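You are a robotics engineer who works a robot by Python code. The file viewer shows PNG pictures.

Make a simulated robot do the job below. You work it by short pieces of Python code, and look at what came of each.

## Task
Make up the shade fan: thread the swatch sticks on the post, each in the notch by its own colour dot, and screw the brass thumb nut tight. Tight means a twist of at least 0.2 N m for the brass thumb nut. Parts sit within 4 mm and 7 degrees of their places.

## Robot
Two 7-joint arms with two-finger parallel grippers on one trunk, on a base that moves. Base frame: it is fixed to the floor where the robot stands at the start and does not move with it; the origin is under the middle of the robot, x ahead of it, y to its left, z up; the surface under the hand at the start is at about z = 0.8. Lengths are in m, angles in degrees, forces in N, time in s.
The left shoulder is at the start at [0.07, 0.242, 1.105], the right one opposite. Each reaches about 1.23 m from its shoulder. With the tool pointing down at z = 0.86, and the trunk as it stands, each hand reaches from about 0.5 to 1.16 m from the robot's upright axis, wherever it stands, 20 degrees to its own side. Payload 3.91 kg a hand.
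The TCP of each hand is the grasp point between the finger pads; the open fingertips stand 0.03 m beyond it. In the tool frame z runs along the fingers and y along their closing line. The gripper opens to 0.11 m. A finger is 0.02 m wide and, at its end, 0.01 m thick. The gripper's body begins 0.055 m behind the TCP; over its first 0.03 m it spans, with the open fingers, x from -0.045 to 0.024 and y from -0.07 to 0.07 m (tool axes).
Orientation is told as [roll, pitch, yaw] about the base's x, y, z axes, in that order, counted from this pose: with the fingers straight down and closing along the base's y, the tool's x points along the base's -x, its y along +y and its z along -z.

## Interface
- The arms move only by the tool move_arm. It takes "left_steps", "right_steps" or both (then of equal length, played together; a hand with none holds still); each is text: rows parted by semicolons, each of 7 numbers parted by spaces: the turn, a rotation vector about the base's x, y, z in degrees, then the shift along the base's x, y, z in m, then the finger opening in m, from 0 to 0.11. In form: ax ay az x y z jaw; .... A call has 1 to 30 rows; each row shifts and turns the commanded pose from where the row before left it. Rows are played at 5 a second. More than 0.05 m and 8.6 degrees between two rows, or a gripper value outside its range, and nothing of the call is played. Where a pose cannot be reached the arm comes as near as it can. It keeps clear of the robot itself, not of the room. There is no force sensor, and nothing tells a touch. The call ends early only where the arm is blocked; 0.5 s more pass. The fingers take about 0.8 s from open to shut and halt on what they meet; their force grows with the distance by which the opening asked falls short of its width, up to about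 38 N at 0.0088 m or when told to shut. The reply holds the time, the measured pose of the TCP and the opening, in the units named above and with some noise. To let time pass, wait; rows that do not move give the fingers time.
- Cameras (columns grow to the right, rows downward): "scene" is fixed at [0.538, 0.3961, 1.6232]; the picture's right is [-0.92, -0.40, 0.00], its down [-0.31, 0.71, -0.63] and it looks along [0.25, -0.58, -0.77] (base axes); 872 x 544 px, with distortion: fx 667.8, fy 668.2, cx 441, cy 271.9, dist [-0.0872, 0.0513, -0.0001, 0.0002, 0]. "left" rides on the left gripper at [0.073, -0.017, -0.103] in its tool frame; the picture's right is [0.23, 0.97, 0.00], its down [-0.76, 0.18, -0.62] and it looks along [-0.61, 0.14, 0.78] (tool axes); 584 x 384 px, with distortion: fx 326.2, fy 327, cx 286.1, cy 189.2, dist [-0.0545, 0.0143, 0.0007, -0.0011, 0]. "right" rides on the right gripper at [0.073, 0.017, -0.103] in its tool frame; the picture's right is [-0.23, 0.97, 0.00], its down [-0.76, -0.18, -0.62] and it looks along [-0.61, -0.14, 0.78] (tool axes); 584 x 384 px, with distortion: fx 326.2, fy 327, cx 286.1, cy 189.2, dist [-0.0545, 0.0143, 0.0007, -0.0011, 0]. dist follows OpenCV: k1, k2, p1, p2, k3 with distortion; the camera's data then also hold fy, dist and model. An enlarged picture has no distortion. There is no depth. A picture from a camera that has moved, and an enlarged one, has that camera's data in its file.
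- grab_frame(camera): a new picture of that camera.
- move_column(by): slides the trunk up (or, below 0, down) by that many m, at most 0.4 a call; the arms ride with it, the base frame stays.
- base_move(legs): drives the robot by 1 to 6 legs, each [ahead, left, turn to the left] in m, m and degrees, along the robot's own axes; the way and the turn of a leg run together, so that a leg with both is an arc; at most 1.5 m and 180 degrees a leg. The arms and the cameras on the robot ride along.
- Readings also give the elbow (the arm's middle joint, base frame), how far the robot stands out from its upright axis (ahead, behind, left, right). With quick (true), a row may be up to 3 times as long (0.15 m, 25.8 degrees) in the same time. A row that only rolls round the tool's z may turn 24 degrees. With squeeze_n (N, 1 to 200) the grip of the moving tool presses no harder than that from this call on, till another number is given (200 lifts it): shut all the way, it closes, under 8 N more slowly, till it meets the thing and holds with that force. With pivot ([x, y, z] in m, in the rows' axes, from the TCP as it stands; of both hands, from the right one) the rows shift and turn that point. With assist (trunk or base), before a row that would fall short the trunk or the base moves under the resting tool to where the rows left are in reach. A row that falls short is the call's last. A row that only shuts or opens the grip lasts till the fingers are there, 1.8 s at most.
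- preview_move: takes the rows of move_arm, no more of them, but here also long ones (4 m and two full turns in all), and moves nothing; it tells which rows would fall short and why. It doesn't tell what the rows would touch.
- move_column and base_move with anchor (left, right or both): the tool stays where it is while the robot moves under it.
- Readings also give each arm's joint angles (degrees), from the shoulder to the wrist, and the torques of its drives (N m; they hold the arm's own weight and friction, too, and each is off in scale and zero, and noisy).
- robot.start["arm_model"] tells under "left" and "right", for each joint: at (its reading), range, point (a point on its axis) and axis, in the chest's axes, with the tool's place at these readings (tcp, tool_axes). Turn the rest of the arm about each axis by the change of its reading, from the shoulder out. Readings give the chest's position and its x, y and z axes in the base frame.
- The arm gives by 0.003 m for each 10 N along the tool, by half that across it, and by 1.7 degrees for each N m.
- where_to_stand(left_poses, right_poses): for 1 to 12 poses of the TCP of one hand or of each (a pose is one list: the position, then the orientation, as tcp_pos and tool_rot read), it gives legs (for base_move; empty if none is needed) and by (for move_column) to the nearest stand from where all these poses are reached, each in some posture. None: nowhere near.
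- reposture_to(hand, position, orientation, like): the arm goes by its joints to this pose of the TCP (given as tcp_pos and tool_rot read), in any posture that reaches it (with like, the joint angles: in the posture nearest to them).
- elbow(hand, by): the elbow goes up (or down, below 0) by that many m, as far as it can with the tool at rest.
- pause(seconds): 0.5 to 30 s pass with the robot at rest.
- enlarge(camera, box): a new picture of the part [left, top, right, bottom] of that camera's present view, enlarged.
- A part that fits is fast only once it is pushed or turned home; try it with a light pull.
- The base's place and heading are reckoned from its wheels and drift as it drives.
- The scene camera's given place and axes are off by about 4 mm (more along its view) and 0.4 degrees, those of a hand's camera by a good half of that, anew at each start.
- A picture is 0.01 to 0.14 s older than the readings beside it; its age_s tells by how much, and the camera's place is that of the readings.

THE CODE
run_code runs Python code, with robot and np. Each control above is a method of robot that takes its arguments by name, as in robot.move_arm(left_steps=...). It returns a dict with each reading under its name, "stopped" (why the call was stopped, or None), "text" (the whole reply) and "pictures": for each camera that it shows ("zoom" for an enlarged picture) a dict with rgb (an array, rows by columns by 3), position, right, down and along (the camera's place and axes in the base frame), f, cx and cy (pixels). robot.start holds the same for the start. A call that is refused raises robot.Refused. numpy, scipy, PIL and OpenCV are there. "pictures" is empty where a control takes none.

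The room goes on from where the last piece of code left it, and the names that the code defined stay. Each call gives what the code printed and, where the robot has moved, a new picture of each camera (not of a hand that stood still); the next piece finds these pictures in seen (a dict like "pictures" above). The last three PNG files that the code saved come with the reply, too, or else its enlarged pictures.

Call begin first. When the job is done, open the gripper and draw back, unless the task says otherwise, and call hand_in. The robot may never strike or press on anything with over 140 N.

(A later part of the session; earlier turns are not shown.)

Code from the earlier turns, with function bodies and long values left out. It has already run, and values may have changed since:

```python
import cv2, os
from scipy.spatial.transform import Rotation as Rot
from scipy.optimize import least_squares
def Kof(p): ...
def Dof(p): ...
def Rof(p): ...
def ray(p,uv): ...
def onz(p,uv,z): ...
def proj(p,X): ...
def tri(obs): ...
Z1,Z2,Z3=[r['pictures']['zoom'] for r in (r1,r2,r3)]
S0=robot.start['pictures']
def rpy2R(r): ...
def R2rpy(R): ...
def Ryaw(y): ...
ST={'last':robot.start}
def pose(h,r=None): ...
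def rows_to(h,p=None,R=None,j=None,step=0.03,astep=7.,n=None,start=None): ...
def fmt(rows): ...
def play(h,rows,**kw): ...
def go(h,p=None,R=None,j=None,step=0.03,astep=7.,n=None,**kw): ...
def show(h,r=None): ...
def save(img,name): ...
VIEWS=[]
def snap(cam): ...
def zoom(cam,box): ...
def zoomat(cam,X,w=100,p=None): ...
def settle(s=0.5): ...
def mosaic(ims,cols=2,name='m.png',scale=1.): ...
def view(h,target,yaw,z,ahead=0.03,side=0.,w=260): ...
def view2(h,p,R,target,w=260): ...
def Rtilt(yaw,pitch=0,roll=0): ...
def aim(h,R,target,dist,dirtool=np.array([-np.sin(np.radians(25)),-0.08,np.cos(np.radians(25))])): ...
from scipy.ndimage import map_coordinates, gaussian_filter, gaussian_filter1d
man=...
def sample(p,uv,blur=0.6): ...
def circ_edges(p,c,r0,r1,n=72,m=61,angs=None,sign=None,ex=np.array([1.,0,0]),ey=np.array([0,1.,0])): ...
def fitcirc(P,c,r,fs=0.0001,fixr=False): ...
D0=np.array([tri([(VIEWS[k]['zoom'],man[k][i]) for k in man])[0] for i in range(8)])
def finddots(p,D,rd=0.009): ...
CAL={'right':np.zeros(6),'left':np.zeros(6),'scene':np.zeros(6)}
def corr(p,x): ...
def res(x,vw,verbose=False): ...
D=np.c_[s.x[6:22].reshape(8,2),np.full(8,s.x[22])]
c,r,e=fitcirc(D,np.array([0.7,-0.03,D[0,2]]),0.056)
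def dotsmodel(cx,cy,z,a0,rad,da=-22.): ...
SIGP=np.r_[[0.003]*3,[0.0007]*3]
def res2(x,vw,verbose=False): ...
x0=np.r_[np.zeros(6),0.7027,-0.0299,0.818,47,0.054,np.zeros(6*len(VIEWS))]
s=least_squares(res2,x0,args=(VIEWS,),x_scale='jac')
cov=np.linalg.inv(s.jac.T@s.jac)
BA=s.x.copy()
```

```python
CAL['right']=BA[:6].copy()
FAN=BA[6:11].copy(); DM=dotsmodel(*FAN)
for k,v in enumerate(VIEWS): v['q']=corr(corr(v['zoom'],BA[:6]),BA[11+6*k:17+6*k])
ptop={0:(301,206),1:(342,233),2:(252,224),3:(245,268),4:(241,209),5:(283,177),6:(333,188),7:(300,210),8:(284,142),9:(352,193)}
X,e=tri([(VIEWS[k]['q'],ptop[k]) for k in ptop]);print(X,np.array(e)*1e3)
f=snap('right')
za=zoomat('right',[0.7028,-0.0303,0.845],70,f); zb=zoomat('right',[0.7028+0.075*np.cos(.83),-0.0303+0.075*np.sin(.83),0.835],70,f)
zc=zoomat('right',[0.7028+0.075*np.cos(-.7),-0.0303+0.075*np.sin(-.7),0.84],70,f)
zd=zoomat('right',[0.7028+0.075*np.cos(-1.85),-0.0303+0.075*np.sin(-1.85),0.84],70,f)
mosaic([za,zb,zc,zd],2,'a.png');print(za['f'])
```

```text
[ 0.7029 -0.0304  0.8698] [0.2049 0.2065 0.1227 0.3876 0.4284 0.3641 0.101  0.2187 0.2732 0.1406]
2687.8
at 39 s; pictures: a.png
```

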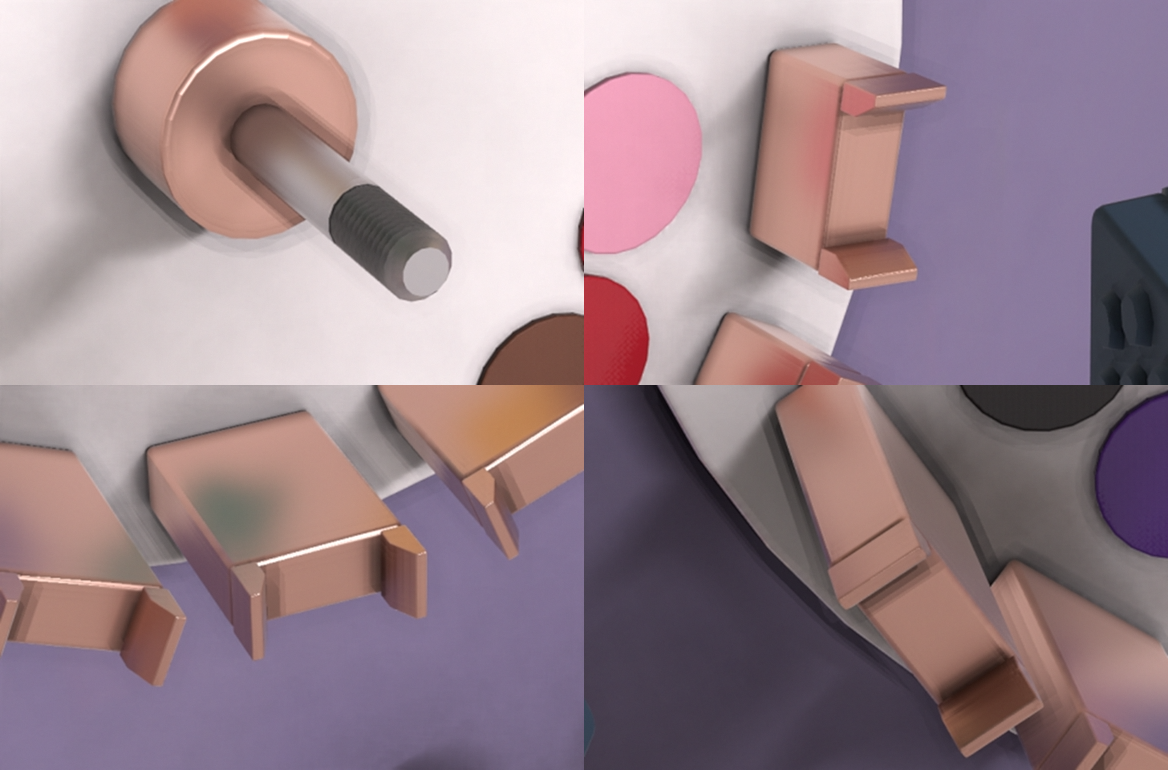

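```python
def withpose(p,q):
    o=dict(p)
    for k in ('position','right','down','along'): o[k]=np.array(q[k])
    return o
q9=VIEWS[9]['q']; za_,zb_,zc_,zd_=[withpose(z,q9) for z in (za,zb,zc,zd)]
PC=np.array([FAN[0],FAN[1],0])
def axis_z(p,uv):
    d=ray(p,uv);o=p['position'];t=np.dot(PC[:2]-o[:2],d[:2])/np.dot(d[:2],d[:2]);X=o+t*d;return X[2],np.linalg.norm(X[:2]-PC[:2])
print('top',axis_z(za_,(425,271)))
for z in (0.830,0.832,0.834,0.836):
    P=onz(za_,[(262,35),(200,66),(168,130),(185,205),(245,238),(330,52),(356,120),(304,220)],z);print(z,fitcirc(P,np.r_[PC[:2],z],0.009,fs=0.001))
P=onz(za_,[(402,272),(425,248),(447,270),(425,295)],0.8698);print(fitcirc(P,np.r_[PC[:2],0.87],0.002,fs=0.001))
def onrad(p,uv,ang,r):
    u=np.array([np.cos(np.radians(ang)),np.sin(np.radians(ang)),0]);t=np.array([-u[1],u[0],0]);d=ray(p,uv);o=p['position']
    s_=(r-np.dot(o-PC,u))/np.dot(d,u);X=o+s_*d;return np.array([np.dot(X-PC,t),X[2]])
def polar(X,ang):
    u=np.array([np.cos(np.radians(ang)),np.sin(np.radians(ang)),0]);t=np.array([-u[1],u[0],0]);return np.array([np.dot(X-PC,u),np.dot(X-PC,t),X[2]])
a=FAN[3]
b=[polar(onz(zb_,uv,FAN[2]-0.0004),a) for uv in [(187,52),(166,234)]];print('pink foot',b)
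rin=np.mean([x[0] for x in b])
for n,uv in [('floor corner',(258,83)),('floor corner2',(235,270)),('ear top',(291,94)),('ear top2',(266,289)),('inner',(257,110)),('inner2',(238,249)),('shoulder',(273,117)),('shoulder2',(252,250))]: print(n,onrad(zb_,uv,a,rin))
a=FAN[3]-88
b=[polar(onz(zc_,uv,FAN[2]-0.0004),a) for uv in [(150,62),(303,26)]];print('teal foot',b)
rin=np.mean([x[0] for x in b])
for n,uv in [('floor corner',(231,181)),('floor corner2',(400,141)),('ear top',(250,208)),('ear top2',(422,168)),('inner',(257,177)),('inner2',(382,148)),('shoulder',(264,190)),('shoulder2',(391,160))]: print(n,onrad(zc_,uv,a,rin))
print(polar(onz(zc_,(422,232),onrad(zc_,(422,168),a,rin)[1]),a))
```

```text
top (np.float64(0.8708243332890998), np.float64(3.0168958728518564e-05))
0.83 (array([ 0.7056, -0.03  ,  0.83  ]), np.float64(0.009515458227087494), np.float64(7.466597463296528e-05))
0.832 (array([ 0.7045, -0.0301,  0.832 ]), np.float64(0.009432432446905522), np.float64(7.40142342341198e-05))
0.834 (array([ 0.7034, -0.0302,  0.834 ]), np.float64(0.009349406447138543), np.float64(7.336311225222044e-05))
0.836 (array([ 0.7024, -0.0303,  0.836 ]), np.float64(0.009266380414426267), np.float64(7.271164709922624e-05))
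(array([ 0.7034, -0.0303,  0.87  ]), np.float64(0.0019994346690214485), np.float64(5.9508456382122415e-06))
pink foot [array([0.0702, 0.0091, 0.8205]), array([ 0.0703, -0.0095,  0.8205])]
floor corner [0.0091 0.8332]
floor corner2 [-0.0094  0.8337]
ear top [0.0094 0.8388]
ear top2 [-0.0096  0.8394]
inner [0.0066 0.8337]
inner2 [-0.0072  0.8337]
shoulder [0.0066 0.8365]
shoulder2 [-0.0066  0.8361]
teal foot [array([ 0.0702, -0.0088,  0.8205]), array([0.0702, 0.009 , 0.8205])]
floor corner [-0.0091  0.8455]
floor corner2 [0.0093 0.8458]
ear top [-0.0091  0.8507]
ear top2 [0.0093 0.8513]
inner [-0.0064  0.8459]
inner2 [0.0072 0.8462]
shoulder [-0.0066  0.8484]
shoulder2 [0.0071 0.8486]
[0.0781 0.0094 0.8513]
at 39 s; pictures: none, as the robot has not moved
```

```python
go('right',[0.78,-0.13,0.97],Ryaw(-30))
POST=np.array([FAN[0],FAN[1],0.8703])
CAMT={'right':np.array([0.073,0.017,-0.103]),'left':np.array([0.073,-0.017,-0.103])}
az=105
RL=Rtilt(az-180-6,-42,0)
camL=POST+np.array([0.33*np.cos(np.radians(az)),0.33*np.sin(np.radians(az)),0.085])
pL=camL-RL@CAMT['left'];print(pL,R2rpy(RL),'tips',pL+RL@[0,0.06,0.03],pL+RL@[0,-0.06,0.03])
d=RL.T@(POST-camL);print(d, np.degrees(np.arctan2(-d[0],d[2])))
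rows1,c1=rows_to('left',[pL[0],pL[1],1.05],RL); rows2,c2=rows_to('left',pL,RL,start=c1)
print(robot.preview_move(left_steps=fmt(rows1+rows2))['text'])
```

```text
[0.6534 0.1694 0.9276] [  0. -42. -81.] tips [0.7158 0.159  0.9053] [0.5973 0.1402 0.9053]
[-0.187   0.0345  0.2828] 33.479756957621674
every row is in reach
at 40 s; pictures: scene, right
```

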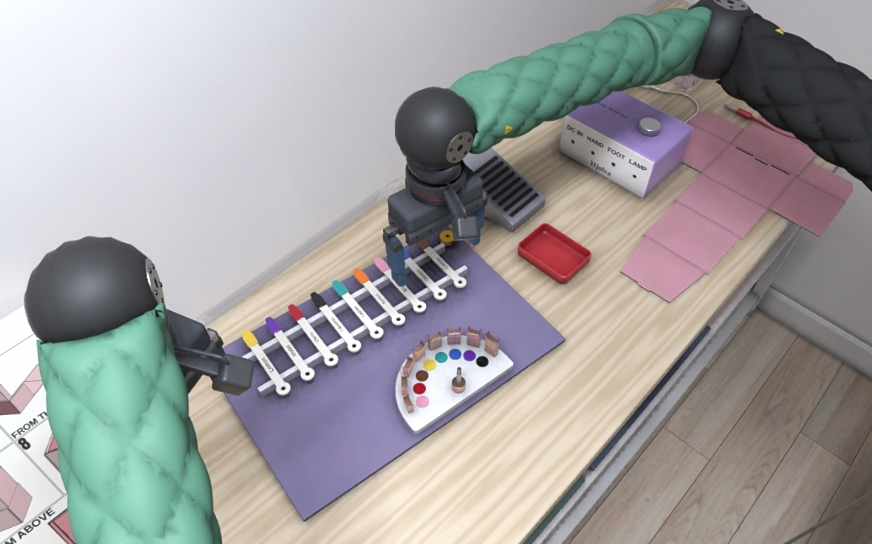

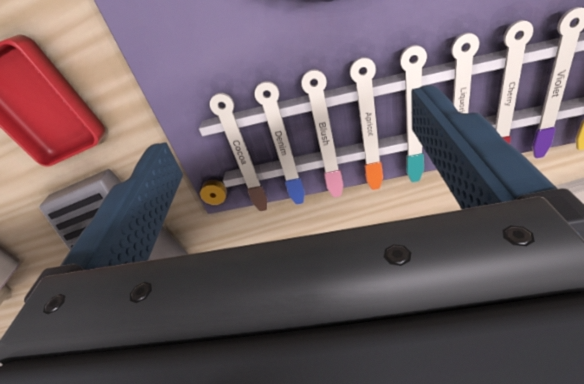

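```python
go('left',[pL[0],pL[1],1.05],RL); show('left'); print(ST['last']['left_elbow'])
go('left',pL,RL,step=0.02); r=settle(1); print(r['text'])
fl=snap('left'); z1=zoomat('left',POST-[0,0,0.02],200,fl); z2=zoomat('left',POST-[0,0,0.02],90,fl); mosaic([z1,z2],2,'a.png')
```

```text
left t 43.8 [0.6533 0.1723 1.0514] [  0.  -41.9 -81.1] open 0.1101 cmd [0.6534 0.1694 1.05  ] [  0. -42. -81.] q [62.4, 55.0, -44.7, 123.1, 101.3, -76.8, -18.1]
[0.3781, 0.6716, 0.9763]
t: 46.6
left_tcp_pos: [0.6523, 0.1699, 0.9288]
left_tool_rot: [-0.1, -41.9, -81.1]
left_opening: 0.1101
left_joint angles: [51.9, 56.4, -47.8, 123.8, 93.7, -69.3, -23.8]
left_joint torques: [36.73, 22.23, 15.67, 4.08, -0.05, 0.7, -0.12]
left_elbow: [0.3401, 0.679, 0.9265]
right_tcp_pos: [0.7781, -0.1294, 0.9723]
right_tool_rot: [0.0, -0.2, -30.1]
right_opening: 0.11
right_joint angles: [89.8, 39.3, -83.0, 102.6, -89.1, 96.4, -86.5]
right_joint torques: [59.03, -1.37, 21.51, 1.59, 0.41, 0.0, -0.92]
right_elbow: [0.5114, -0.5592, 1.109]
trunk travel left (down, up): [-0.55, 0.39]
robot x, y, heading: [0.0, 0.0024, -0.2]
stands out: [0.835, 0.27, 0.775, 0.64]
chest position: [0.0106, 0.0013, 1.1066]
chest axes: [[1.0, 0.0, -0.0094], [0.0, 1.0, -0.0011], [0.0094, 0.0011, 1.0]]
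at 47 s; pictures: scene, left, a.png
```

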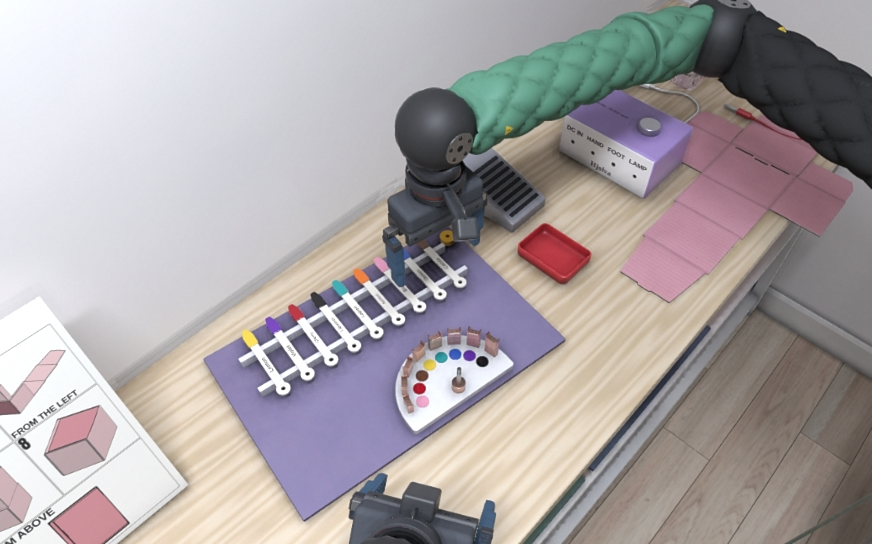

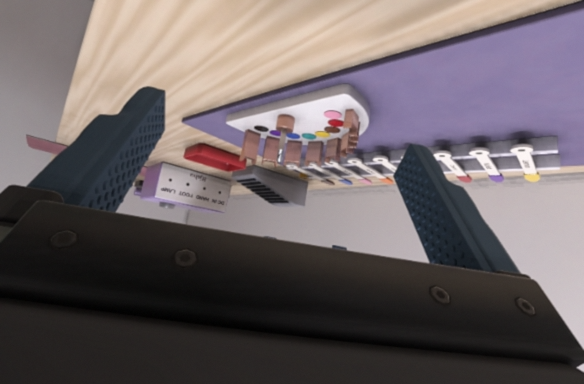

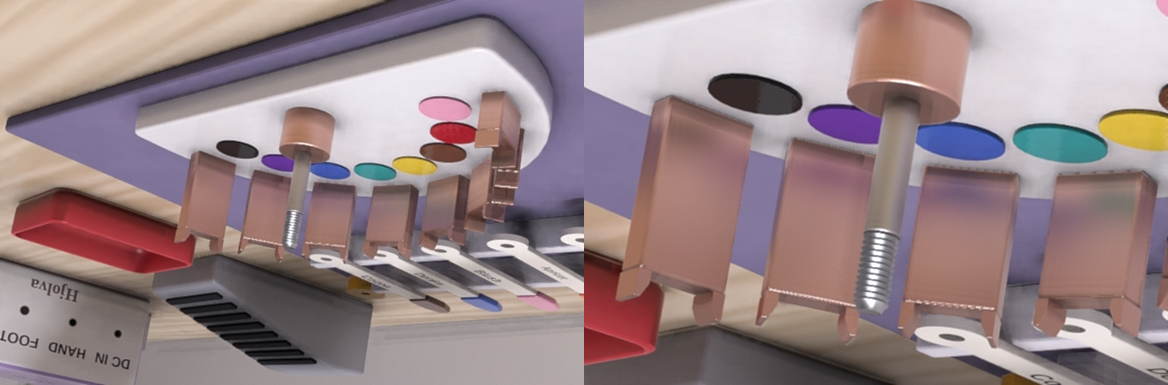

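```python
RV=[]
U=np.array([np.cos(np.radians(-30)),np.sin(np.radians(-30)),0]);T=np.array([-U[1],U[0],0])
h0=onz(Z3,(640,303),0.825);h8=onz(Z2,(367,450),0.825);print(h0,h8,np.linalg.norm(h8-h0)/8)
H0=np.array([h0+(h8-h0)*i/8 for i in range(9)])
for k in (0.5,2.5,4.5,6.5,8):
    tg=h0+(h8-h0)*k/8+U*0.045
    p=tg-U*0.02; p[2]=0.94
    go('right',p,Ryaw(-30)); r=settle(1.0); f=snap('right')
    RV.append(dict(full=f,zoom=zoomat('right',tg,300,f),r=r)); show('right')
mosaic([v['zoom'] for v in RV],2,'a.png')
```

```text
[ 0.763  -0.1967  0.825 ] [0.9135 0.0693 0.825 ] 0.038209084706420635
right t 48.8 [ 0.7892 -0.1924  0.9434] [  0.   -0.2 -30.1] open 0.11 cmd [ 0.794  -0.1926  0.94  ] [  0.   0. -30.] q [87.8, 44.3, -83.4, 102.3, -91.0, 95.0, -92.0]
right t 50.9 [ 0.8268 -0.1248  0.94  ] [  0.   -0.2 -30.1] open 0.11 cmd [ 0.8317 -0.1261  0.94  ] [  0.   0. -30.] q [87.8, 36.4, -83.5, 95.5, -91.8, 95.0, -90.9]
right t 53.0 [ 0.8657 -0.0587  0.9396] [  0.   -0.2 -30.1] open 0.11 cmd [ 0.8693 -0.0596  0.94  ] [  0.   0. -30.] q [88.1, 28.3, -83.7, 87.0, -92.5, 94.9, -91.4]
right t 55.0 [0.9041 0.009  0.9397] [  0.   -0.2 -30.1] open 0.11 cmd [0.9069 0.007  0.94  ] [  0.   0. -30.] q [88.6, 19.9, -84.0, 77.1, -93.0, 94.6, -92.8]
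right t 56.8 [0.9339 0.0593 0.9403] [  0.   -0.2 -30.1] open 0.11 cmd [0.9351 0.0568 0.94  ] [  0.   0. -30.] q [89.0, 13.2, -84.3, 68.1, -93.4, 94.3, -95.1]
at 57 s; pictures: scene, right, a.png
```

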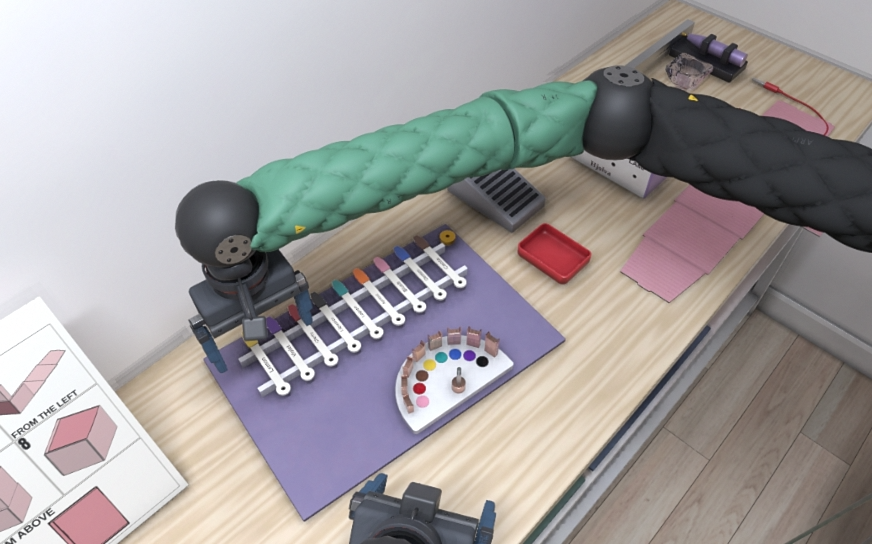

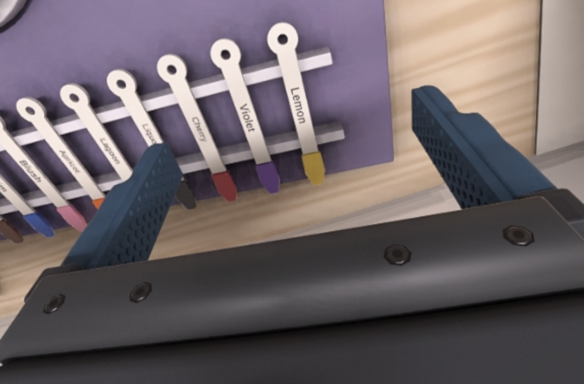

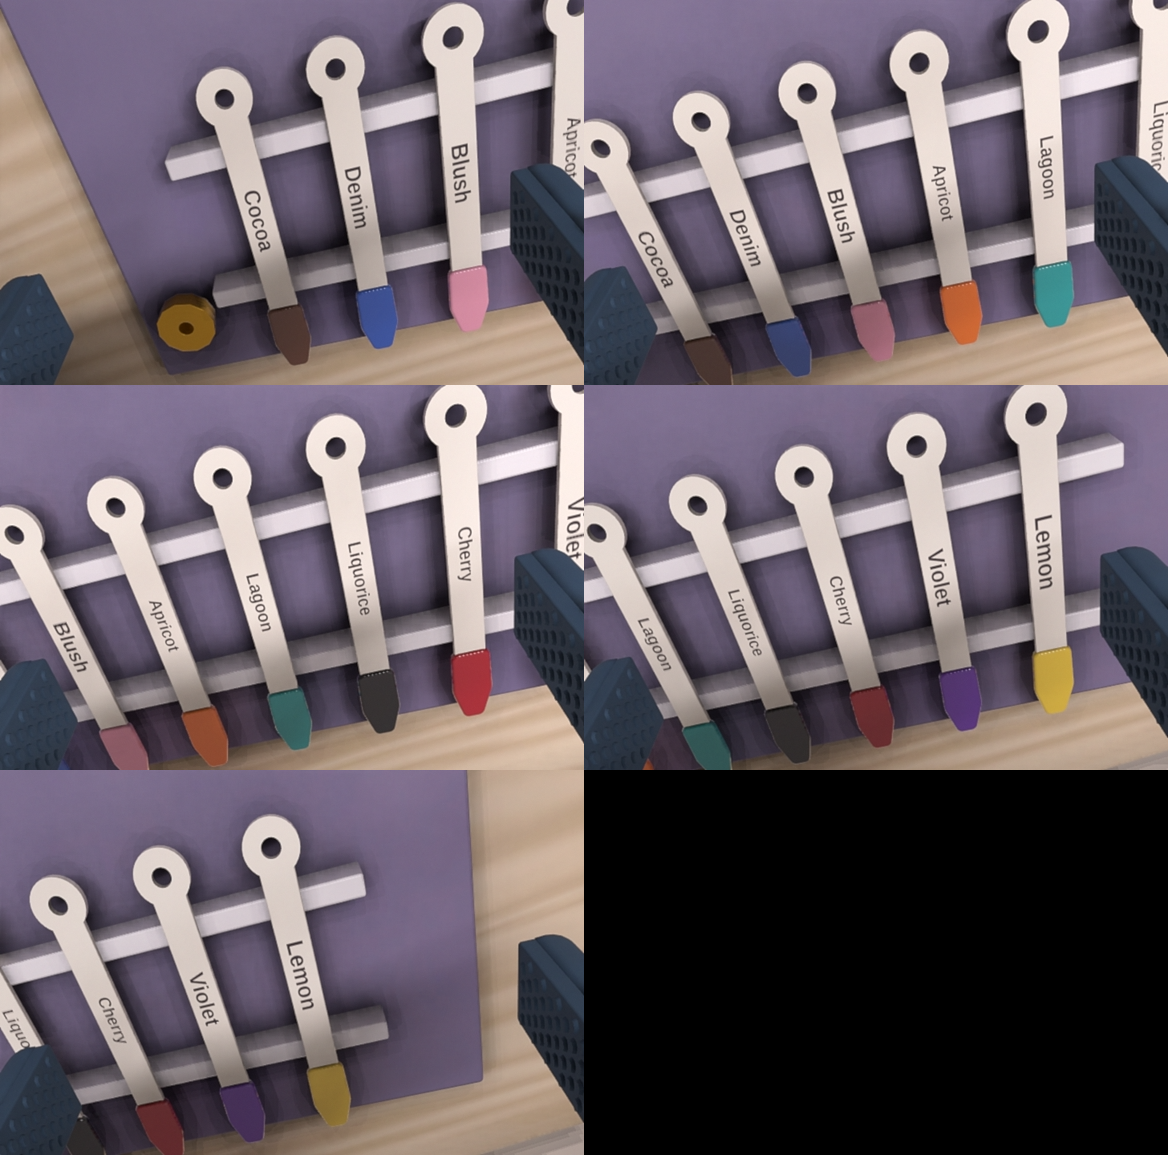

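```python
obs={0:[(0,(224,98)),(1,(17,148))],1:[(0,(335,68)),(1,(117,121))],2:[(0,(452,37)),(1,(223,92)),(2,(14,148))],3:[(1,(335,63)),(2,(115,121))],
 4:[(1,(454,31)),(2,(222,92)),(3,(12,147))],5:[(2,(335,62)),(3,(113,119))],6:[(2,(455,30)),(3,(219,91)),(4,(58,135))],7:[(3,(332,61)),(4,(161,107))],8:[(3,(452,29)),(4,(271,77))]}
for v in RV: v['q']=corr(v['zoom'],CAL['right'])
HH=[]
for i in obs:
    X,e=tri([(RV[k]['q'],uv) for k,uv in obs[i]]);HH.append(X);print(i,X,np.array(e)*1e3)
HH=np.array(HH)
def rect(p,c,ex,ey,xr,yr,res=0.0002,grid=0.01):
    xs=np.arange(xr[0],xr[1],res);ys=np.arange(yr[1],yr[0],-res)
    P=np.array(c)+xs[None,:,None]*ex+ys[:,None,None]*ey
    Xc=(P-p['position'])@Rof(p)
    if p.get('dist') is None: uv=np.stack([p['f']*Xc[...,0]/Xc[...,2]+p['cx'],p['f']*Xc[...,1]/Xc[...,2]+p['cy']],-1)
    else: uv=proj(p,P.reshape(-1,3)).reshape(len(ys),len(xs),2)
    im=cv2.remap(p['rgb'],uv[...,0].astype(np.float32),uv[...,1].astype(np.float32),cv2.INTER_CUBIC)
    if grid:
        o=im.copy()
        for g in np.arange(np.ceil(xr[0]/grid),xr[1]/grid):
            x=int(round((g*grid-xr[0])/res));cv2.line(o,(x,0),(x,len(ys)),(0,255,0) if g else (255,0,0),1)
        for g in np.arange(np.ceil(yr[0]/grid),yr[1]/grid):
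            y=int(round((yr[1]-g*grid)/res));cv2.line(o,(0,y),(len(xs),y),(0,255,0) if g else (255,0,0),1)
        im=cv2.addWeighted(im,0.65,o,0.35,0)
    return im
zs=np.median(HH[:,2]);print(zs)
c=onz(RV[2]['q'],(335,62),zs)
save(rect(RV[2]['q'],c,U,T,(-0.02,0.13),(-0.06,0.05),res=0.00015),'a.png')
X,e=tri([(RV[0]['q'],(186,328)),(corr(S0['right'],CAL['right']),(350,117)),(corr(VIEWS[1]['full'],CAL['right']),(22,163))]);print('nut',X,e)
```

```text
0 [ 0.769  -0.1957  0.8273] [0.7471 0.7471]
1 [ 0.7876 -0.1622  0.8274] [0.7392 0.7392]
2 [ 0.8061 -0.1288  0.8278] [0.9036 0.9161 0.1691]
3 [ 0.8244 -0.0949  0.829 ] [0.3227 0.3227]
4 [ 0.8427 -0.0615  0.8301] [0.3431 0.4146 0.1343]
5 [ 0.8613 -0.0283  0.8305] [0.3626 0.3626]
6 [0.8796 0.0046 0.8318] [0.2603 0.4076 0.1543]
7 [0.8977 0.0378 0.8332] [0.1832 0.1832]
8 [0.9162 0.0706 0.8328] [0.1088 0.1088]
0.8301432098879962
nut [ 0.8261 -0.2792  0.8219] [np.float64(0.0012796591657962787), np.float64(0.0011077217058423263), np.float64(0.0018112926320573534)]
at 57 s; pictures: a.png
```

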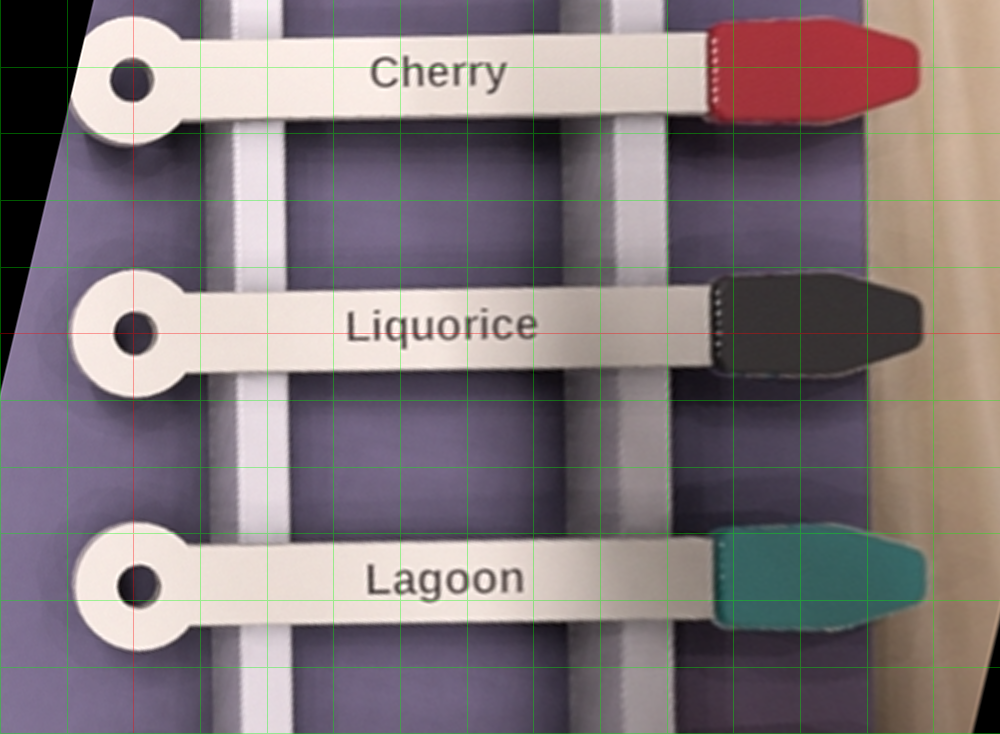

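```python
go('right',[0.80,-0.02,0.96],Ryaw(-30))
go('right',[0.73,-0.04,0.925],Ryaw(15)); r=settle(1)
def flip(p): return p['rgb'][::-1,::-1]
def toolcam(h,p,r=None):
    # camera pose in the tool frame, nominal
    P,R=pose(h,r); q=dict(p); q['position']=R.T@(p['position']-P)
    for k in ('right','down','along'): q[k]=R.T@p[k]
    return q
FV=[];ims=[]
for j in (0.09,0.05,0.012):
    go('right',j=j); r=settle(1); f=snap('right'); P,R=pose('right')
    zz=[zoomat('right',P+R@[0,s*(j/2+0.003),0.022],130,f) for s in (-1,1)]
    FV.append(dict(j=r['right_opening'],r=r,z=zz,full=f)); ims+=zz; show('right')
mosaic(ims,2,'a.png')
fl=snap('left'); z1=zoomat('left',P+R@[0,0,0.02],70,fl)
go('right',R=Ryaw(-75)); r=settle(1); P,R=pose('right'); fl=snap('left'); z2=zoomat('left',P+R@[0,0,0.02],70,fl)
mosaic([flip(z1),flip(z2)],2,'b.png');print(z1['f'])
```

```text
right t 63.6 [ 0.7296 -0.039   0.9249] [ 0.  -0.1 15. ] open 0.0898 cmd [ 0.73  -0.04   0.925] [ 0.  0. 15.] q [87.1, 33.2, -84.6, 106.9, -91.8, 94.1, -121.6]
right t 65.4 [ 0.7292 -0.0395  0.9256] [ 0.  0. 15.] open 0.0502 cmd [ 0.73  -0.04   0.925] [ 0.  0. 15.] q [87.1, 33.1, -84.6, 106.9, -91.8, 94.2, -121.6]
right t 67.2 [ 0.7298 -0.04    0.9251] [-0.1  0.  15. ] open 0.012 cmd [ 0.73  -0.04   0.925] [ 0.  0. 15.] q [87.1, 33.1, -84.6, 106.8, -91.8, 94.3, -121.6]
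2719.5
at 71 s; pictures: scene, right, a.png, b.png
```

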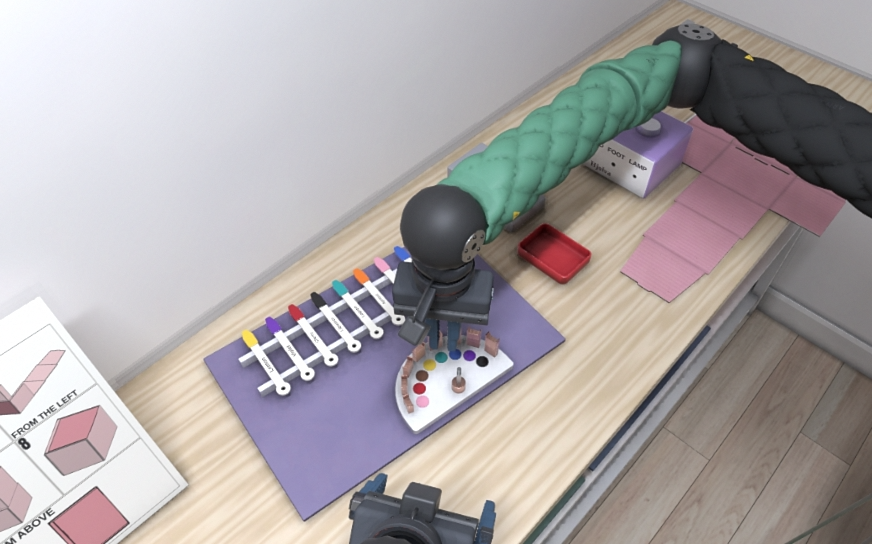

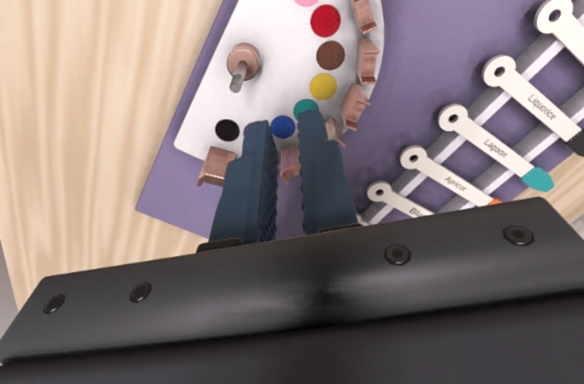

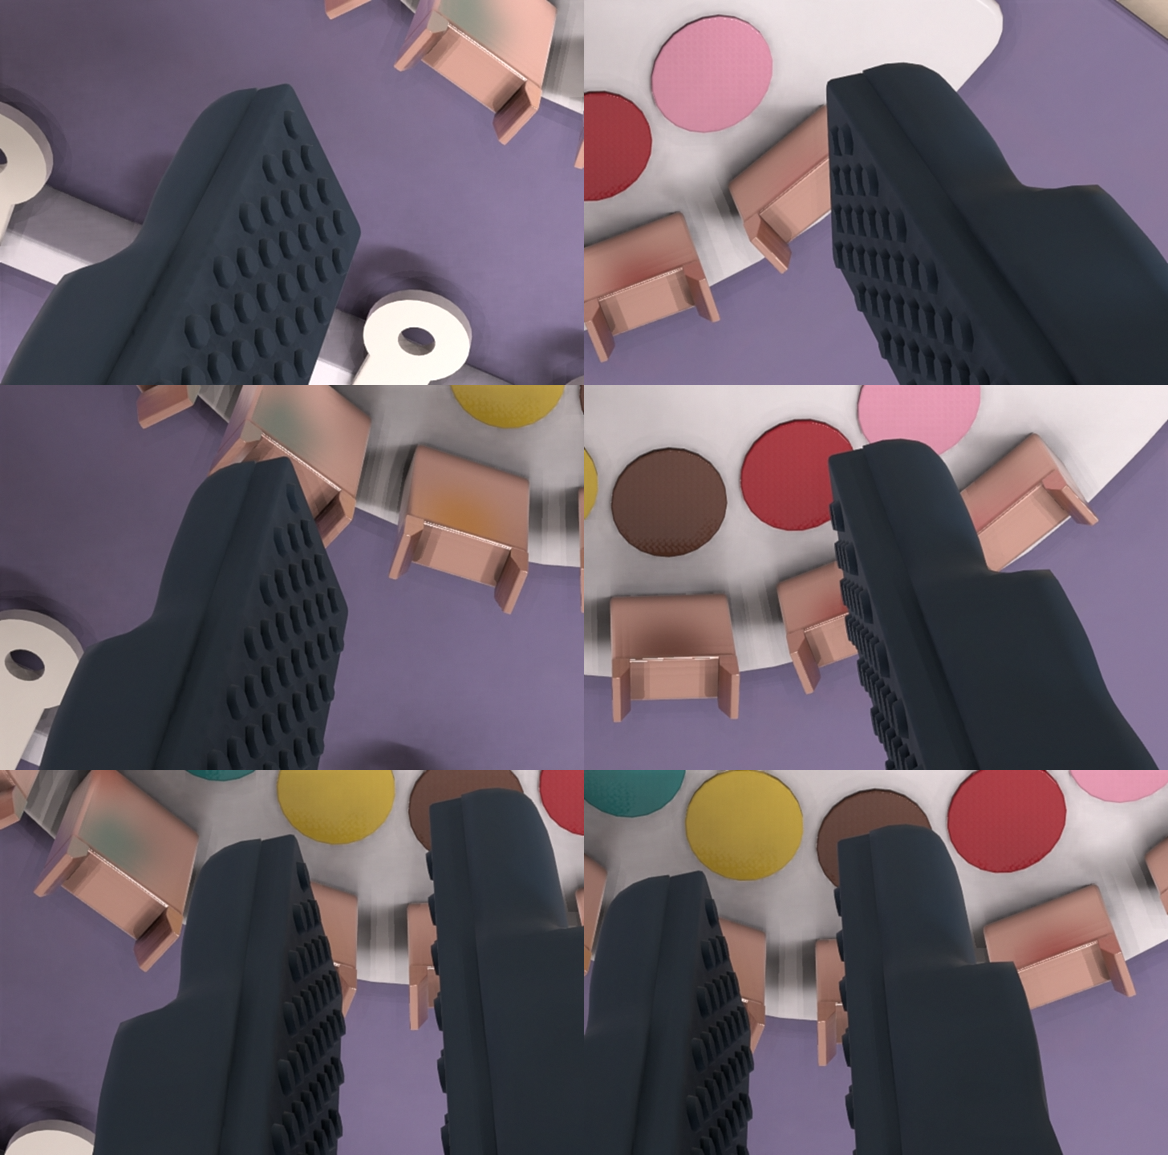

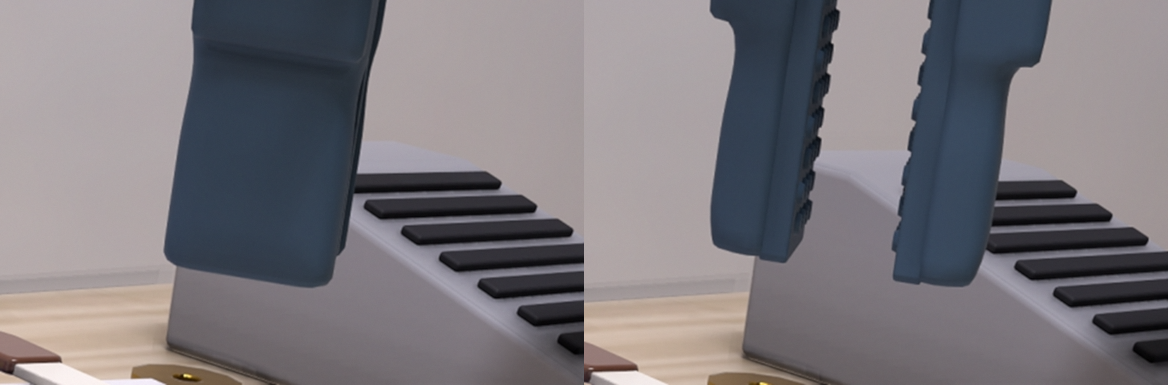

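```python
# nominal mount from many readings
Ms=[];ps=[]
for v in VIEWS+RV:
    q=toolcam('right',v['full'],v['r']);Ms.append(Rof(q));ps.append(q['position'])
MR=Rot.from_matrix(np.array(Ms)).mean().as_matrix();MP=np.mean(ps,0);print(MR,MP,np.std(ps,0))
def intool(p,cal=None):
    q=dict(p);q['position']=MP.copy();q['right'],q['down'],q['along']=MR.T
    return corr(q,CAL['right'] if cal is None else cal)
ob=[(0,0,1,(290,85)),(1,0,1,(289,72)),(2,0,1,(295,65)),(0,0,-1,(360,238)),(1,0,-1,(347,225)),(0,1,1,(244,81)),(1,1,1,(246,70)),(2,1,1,(256,70)),(0,1,-1,(251,262))]
for cal in (np.zeros(6),CAL['right']):
    def rf(x):
        o=[]
        for k,s_,sx,uv in ob:
            X=np.array([x[0]+sx*x[3],x[1]+(2*s_-1)*(FV[k]['j']/2+x[4]),x[2]])
            o+=list(proj(intool(FV[k]['z'][s_],cal),X)-uv)
        return np.array(o)
    s=least_squares(rf,[0,0,0.03,0.01,0],x_scale=1e-3);print(s.x*1e3,s.fun.round(1))
```

```text
[[-0.228  -0.7621 -0.606 ]
 [ 0.9737 -0.1784 -0.142 ]
 [ 0.0001 -0.6224  0.7827]] [ 0.072   0.0166 -0.1033] [0.0009 0.0009 0.0011]
[ 0.4265  0.545  28.0525  9.8487  0.8426] [-0.7 -1.5 -2.2 -0.3 -0.5 -0.5  2.5 -3.3  1.1  4.6  0.3  0.5  1.   1.4 -1.3  1.5  0.2 -2.8]
[-0.1598 -0.2695 26.1057  9.8489  0.845 ] [-0.7 -0.8 -2.2  0.1 -0.6 -0.3  2.7 -2.8  1.3  4.8  0.2 -0.1  0.8  1.1 -1.4  1.4  0.2 -3.5]
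at 71 s; pictures: none, as the robot has not moved
```

```python
for v in VIEWS+RV:
    q=toolcam('right',v['full'],v['r']);P,R=pose('right',v['r'])
    print(((q['position']-CAMT['right'])*1e3).round(2),(R@(q['position']-CAMT['right'])*1e3).round(2),Rot.from_matrix(MR.T@Rof(q)).as_rotvec(degrees=True).round(2),v['r']['chest position'],v['r']['robot x, y, heading'])
def fromtcp(p,r):
    P,R=pose('right',r);q=dict(p);q['position']=P+R@CAMT['right'];q['right'],q['down'],q['along']=(R@MR).T;return q
V2=[dict(zoom=fromtcp(v['zoom'],v['r']),dots=v['dots']) for v in VIEWS]
x0=np.r_[np.zeros(6),D0[:,:2].ravel(),0.816]
s=least_squares(res,x0,args=(V2,),x_scale=1e-3); res(s.x,V2,True)
print(np.degrees(s.x[:3]),s.x[3:6]*1e3,s.x[22])
```

```text
[-1.55 -0.27  1.52] [ 1.21 -1.   -1.52] [-0.12  0.06 -0.08] [0.0122, 0.0006, 1.1108] [0.0, 0.0024, -0.2]
[-0.21 -2.07 -0.63] [ 1.06 -1.79  0.63] [-0.01 -0.05  0.08] [0.0113, 0.0006, 1.1142] [0.0, 0.0024, -0.2]
[-0.85  0.76  1.7 ] [ 0.9 -0.7 -1.7] [ 0.02  0.02 -0.05] [0.0132, 0.0009, 1.1128] [0.0, 0.0024, -0.2]
[-0.79  1.32 -0.21] [ 0.51 -1.45  0.21] [-0.09 -0.04 -0.05] [0.0133, 0.0009, 1.1128] [0.0, 0.0024, -0.2]
[-0.85  1.29  1.37] [ 1.13 -1.06 -1.37] [-0.    0.09 -0.  ] [0.0136, 0.0007, 1.1064] [0.0, 0.0024, -0.2]
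[-0.94 -1.49 -0.15] [-0.23 -1.74  0.16] [0.01 0.02 0.04] [0.0136, 0.0006, 1.1064] [0.0, 0.0024, -0.2]
[-0.59 -0.19  0.34] [ 0.61 -0.09 -0.34] [-0.02  0.01  0.02] [0.0122, 0.0022, 1.1015] [0.0, 0.0024, -0.2]
[ 0.01  0.17 -1.53] [0.08 0.16 1.53] [-0.13 -0.01 -0.1 ] [0.0126, 0.0017, 1.1068] [0.0, 0.0024, -0.2]
[ 1.07 -0.54  0.5 ] [-1.29  0.12 -0.07] [0.02 0.04 0.01] [0.0126, 0.0011, 1.1093] [0.0, 0.0024, -0.2]
[-1.08 -0.73 -1.82] [ 0.29 -1.67  1.46] [-0.03  0.    0.11] [0.0113, 0.0007, 1.1046] [0.0, 0.0024, -0.2]
[-2.21 -0.34  0.15] [ 1.74 -1.4  -0.14] [ 0.08 -0.03 -0.03] [0.0104, 0.0008, 1.1066] [0.0, 0.0024, -0.2]
[-0.73 -0.97 -1.05] [ 0.14 -1.2   1.06] [0.11 0.   0.02] [0.0101, 0.0025, 1.1056] [0.0, 0.0024, -0.2]
[-2.76 -0.48 -1.15] [ 2.14 -1.8   1.16] [ 0.08 -0.04 -0.01] [0.0105, 0.0031, 1.1056] [0.0, 0.0024, -0.2]
[-1.72 -1.08 -1.45] [ 0.94 -1.8   1.46] [ 0.04 -0.04 -0.  ] [0.0108, 0.0027, 1.1055] [0.0, 0.0024, -0.2]
[-1.56 -1.41 -1.55] [ 0.64 -2.    1.56] [ 0.03 -0.05  0.02] [0.0111, 0.0039, 1.1071] [0.0, 0.0024, -0.2]
0 [-0.118  0.342] [0.039 0.102]
1 [-0.227 -0.199] [0.041 0.07 ]
2 [ 0.264 -0.965] [0.037 0.069]
3 [-0.666  0.453] [0.168 0.167]
4 [1.108 0.042] [0.103 0.147]
5 [-0.411 -0.176] [0.096 0.074]
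6 [0.359 0.133] [0.166 0.064]
7 [ 0.528 -0.077] [0.209 0.129]
8 [-0.031 -1.008] [0.157 0.045]
9 [-0.657  1.339] [0.108 0.092]
[ 0.0736 -0.3808  1.2689] [-0.5237  1.3395 -1.0441] 0.8194755681662106
at 71 s; pictures: none, as the robot has not moved
```

```python
def avgcam(p,r):
    a=fromtcp(p,r);q=dict(p);q['position']=(a['position']+p['position'])/2
    q['right'],q['down'],q['along']=Rot.from_matrix(np.array([Rof(a),Rof(p)])).mean().as_matrix().T;return q
MP=CAMT['right'].copy()
V3=[dict(zoom=avgcam(v['zoom'],v['r']),dots=v['dots']) for v in VIEWS]
SIGP=np.r_[[0.002]*3,[0.0006]*3]
def res3(x,verbose=False):
    o=list(res2(x[:-5],V3,verbose));y=x[-5:]
    for k,s_,sx,uv in ob:
        X=np.array([y[0]+sx*y[3],y[1]+(2*s_-1)*(FV[k]['j']/2+y[4]),y[2]])
        o+=list((proj(intool(FV[k]['z'][s_],x[:6]),X)-uv)/2.)
    o+=[y[0]/0.0002,y[1]/0.0002,(y[2]-0.03)/0.0005]
    return np.array(o)
s=least_squares(res3,np.r_[BA,0,0,0.03,0.01,0.0008],x_scale='jac');res3(s.x,True)
print(np.degrees(s.x[:3]),s.x[3:6]*1e3,s.x[6:11],s.x[-5:]*1e3)
BA2=s.x.copy();CAL['right']=BA2[:6].copy();FAN=BA2[6:11].copy();DM=dotsmodel(*FAN);TIP=BA2[-5:].copy()
for k,v in enumerate(VIEWS): v['q']=corr(corr(V3[k]['zoom'],BA2[:6]),BA2[11+6*k:17+6*k])
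X,e=tri([(VIEWS[k]['q'],ptop[k]) for k in ptop]);print(X,X[2]-FAN[2])
PC=np.array([FAN[0],FAN[1],0]); print(axis_z(withpose(za,VIEWS[9]['q']),(425,271)))
def uvec(a): return np.array([np.cos(np.radians(a)),np.sin(np.radians(a)),0])
def drawline(im,p,A,col=(0,255,0),sc=1):
    uv=(proj(p,np.array(A))+0.5)*sc-0.5
    cv2.polylines(im,[(uv*16).round().astype(np.int32)],False,col,1,cv2.LINE_AA,4)
ims=[]
for k in (0,3,9,1):
    q=VIEWS[k]['q'];im=cv2.resize(q['rgb'],None,fx=1.5,fy=1.5,interpolation=cv2.INTER_CUBIC)
    for i in range(8):
        u=uvec(FAN[3]-22*i);t=uvec(FAN[3]-22*i+90);z=FAN[2]+0.0133+0.003*i
        drawline(im,q,[PC+u*a+t*b+[0,0,z] for a,b in ((.07,-.0067),(.078,-.0067),(.078,.0067),(.07,.0067),(.07,-.0067))],sc=1.5)
    ims.append(im)
mosaic(ims,2,'a.png')
```

```text
0 [0.05  0.057] [-0.04 -0.01 -0.04] [-0.19  0.23 -0.44]
1 [0.043 0.063] [ 0.03  0.   -0.03] [ 0.25 -0.15  0.11]
2 [0.028 0.042] [0.03 0.03 0.01] [ 0.14 -0.22 -0.32]
3 [0.074 0.221] [ 0.05 -0.04  0.07] [-0.59 -0.2   0.71]
4 [0.033 0.072] [-0.02  0.09  0.01] [0.63 0.1  0.08]
5 [0.044 0.055] [ 0.    0.05 -0.03] [ 0.25 -0.28  0.15]
6 [0.034 0.051] [-0.06 -0.05  0.09] [0.14 0.07 0.01]
7 [0.052 0.055] [0.02 0.01 0.01] [ 0.05 -0.13  0.48]
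8 [0.066 0.037] [-0.02 -0.01 -0.03] [-0.1   0.23 -0.42]
9 [0.07  0.051] [-0.05 -0.05 -0.03] [-0.41  0.61 -0.4 ]
[-0.068   0.0711  0.0431] [-0.7833  0.1918  1.8997] [ 0.7025 -0.0296  0.8199 47.8599  0.053 ] [-0.0167  0.0221 29.8084  9.8675  0.8869]
[ 0.7026 -0.0297  0.8684] 0.04849077973437588
(np.float64(0.8692915382488866), np.float64(5.620429208859052e-05))
at 71 s; pictures: a.png
```

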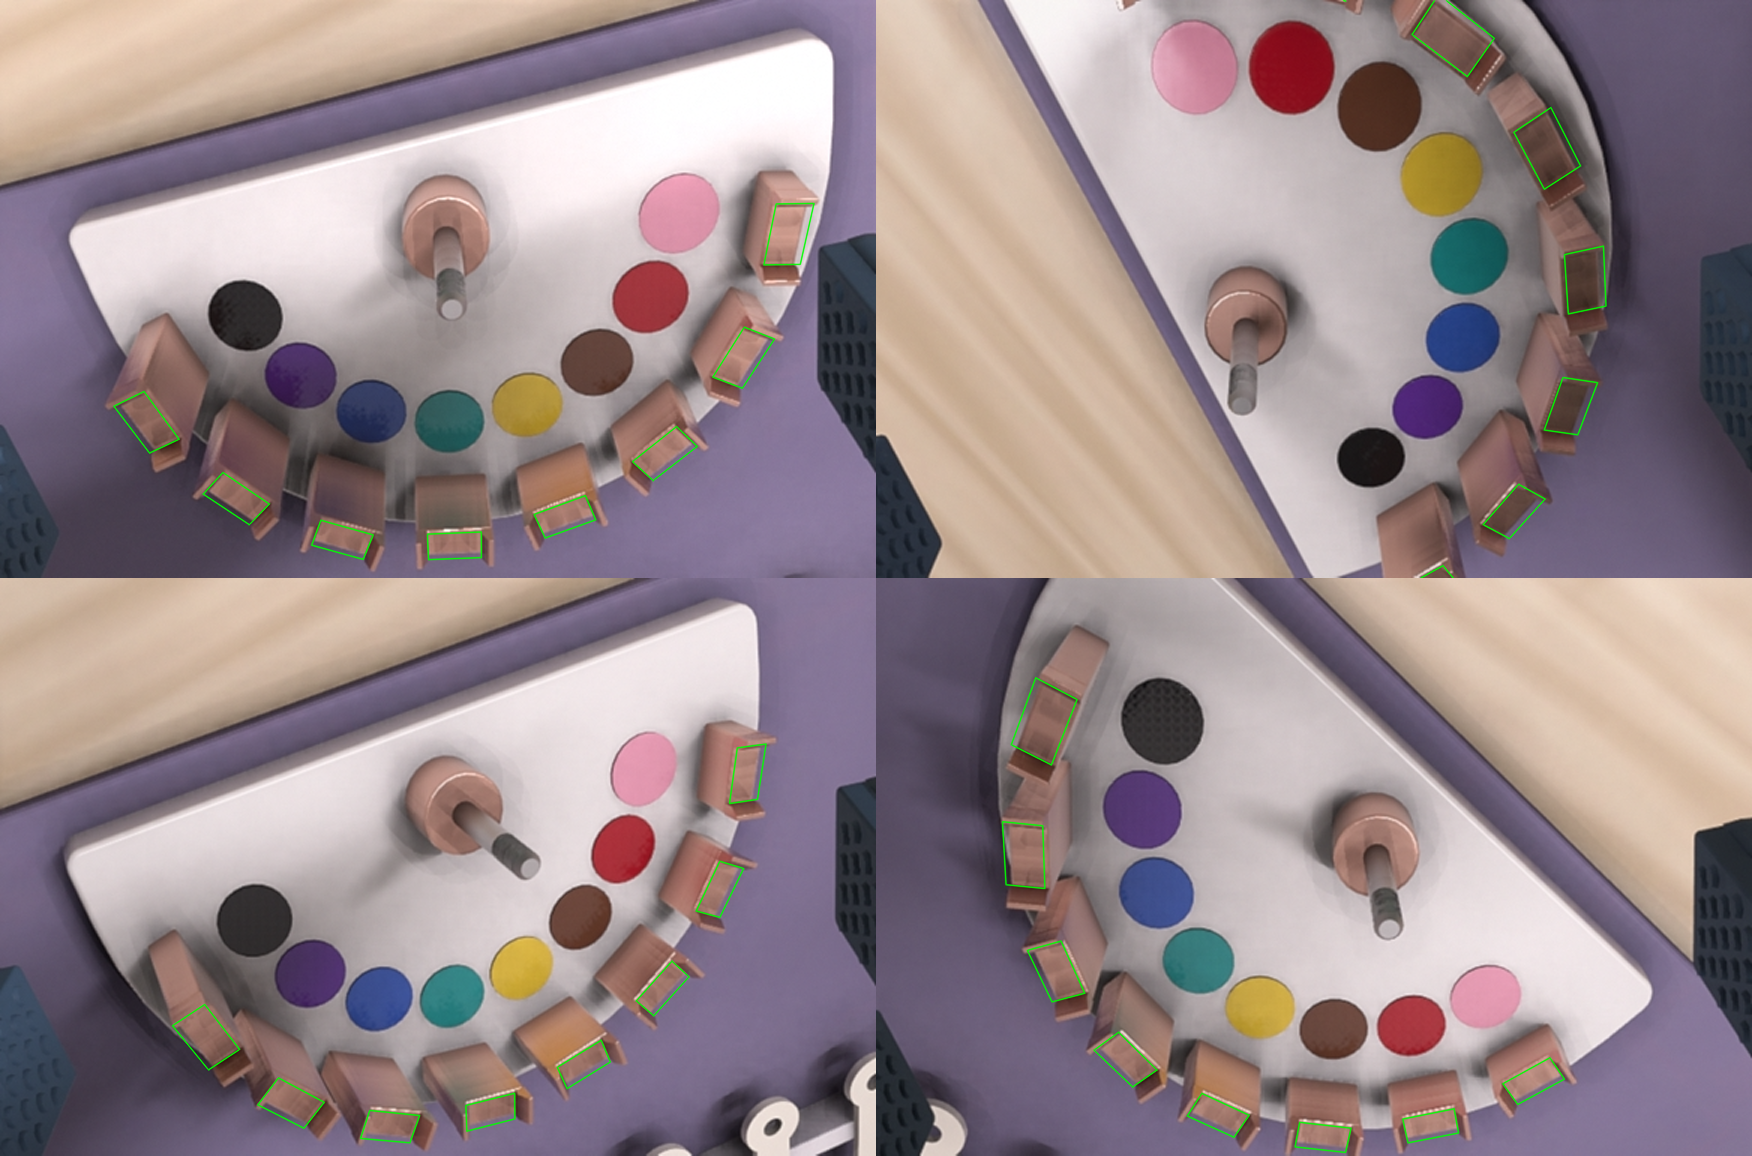

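```python
for v in RV: v['q']=corr(avgcam(v['zoom'],v['r']),CAL['right'])
def resr(x):
    u=uvec(x[3]+90);H=np.array([x[0],x[1],x[2]])+np.arange(9)[:,None]*u*x[4];o=[]
    for i in obs:
        for k,uv in obs[i]: o+=list((proj(corr(RV[k]['q'],x[5+6*k:11+6*k]),H[i])-uv)/0.5)
    o+=list(x[5:]/np.tile(SIGP,5));return np.array(o)
s=least_squares(resr,np.r_[0.769,-0.1957,0.828,-29,0.038,np.zeros(30)],x_scale='jac');print(s.x[:5],np.abs(s.fun).max());print(np.sqrt(np.diag(np.linalg.inv(s.jac.T@s.jac)))[:5])
RK=s.x[:5].copy();HH=RK[:3]+np.arange(9)[:,None]*uvec(RK[3]+90)*RK[4];RYAW=RK[3]
GR=0.043
p=HH[2]+GR*uvec(RYAW)
go('right',[p[0],p[1],0.93],Ryaw(RYAW),j=0.026)
go('right',[p[0],p[1],0.875],step=0.015);r=settle(1);show('right')
f=snap('right');zr=zoomat('right',HH[2],110,f);zs_=zoomat('right',HH[2]+0.03*uvec(RYAW),260,f)
fl=snap('left');z1=zoomat('left',p+[0,0,0.005],90,fl)
z2=zoomat('scene',p+[0,0,0.005],130)
mosaic([zr,zs_,flip(z1),cv2.resize(z2['rgb'],(584,365))],2,'a.png')
```

```text
[  0.7689  -0.1947   0.8257 -29.1732   0.038 ] 1.2779191190334132
[0.0004 0.0007 0.0008 0.0664 0.0001]
right t 76.2 [ 0.8394 -0.1497  0.8752] [ -0.3   0.2 -28.9] open 0.0259 cmd [ 0.8435 -0.1493  0.875 ] [  0.     0.   -29.17] q [84.7, 37.6, -86.0, 93.6, -94.3, 90.9, -95.2]
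at 76 s; pictures: scene, right, a.png
```

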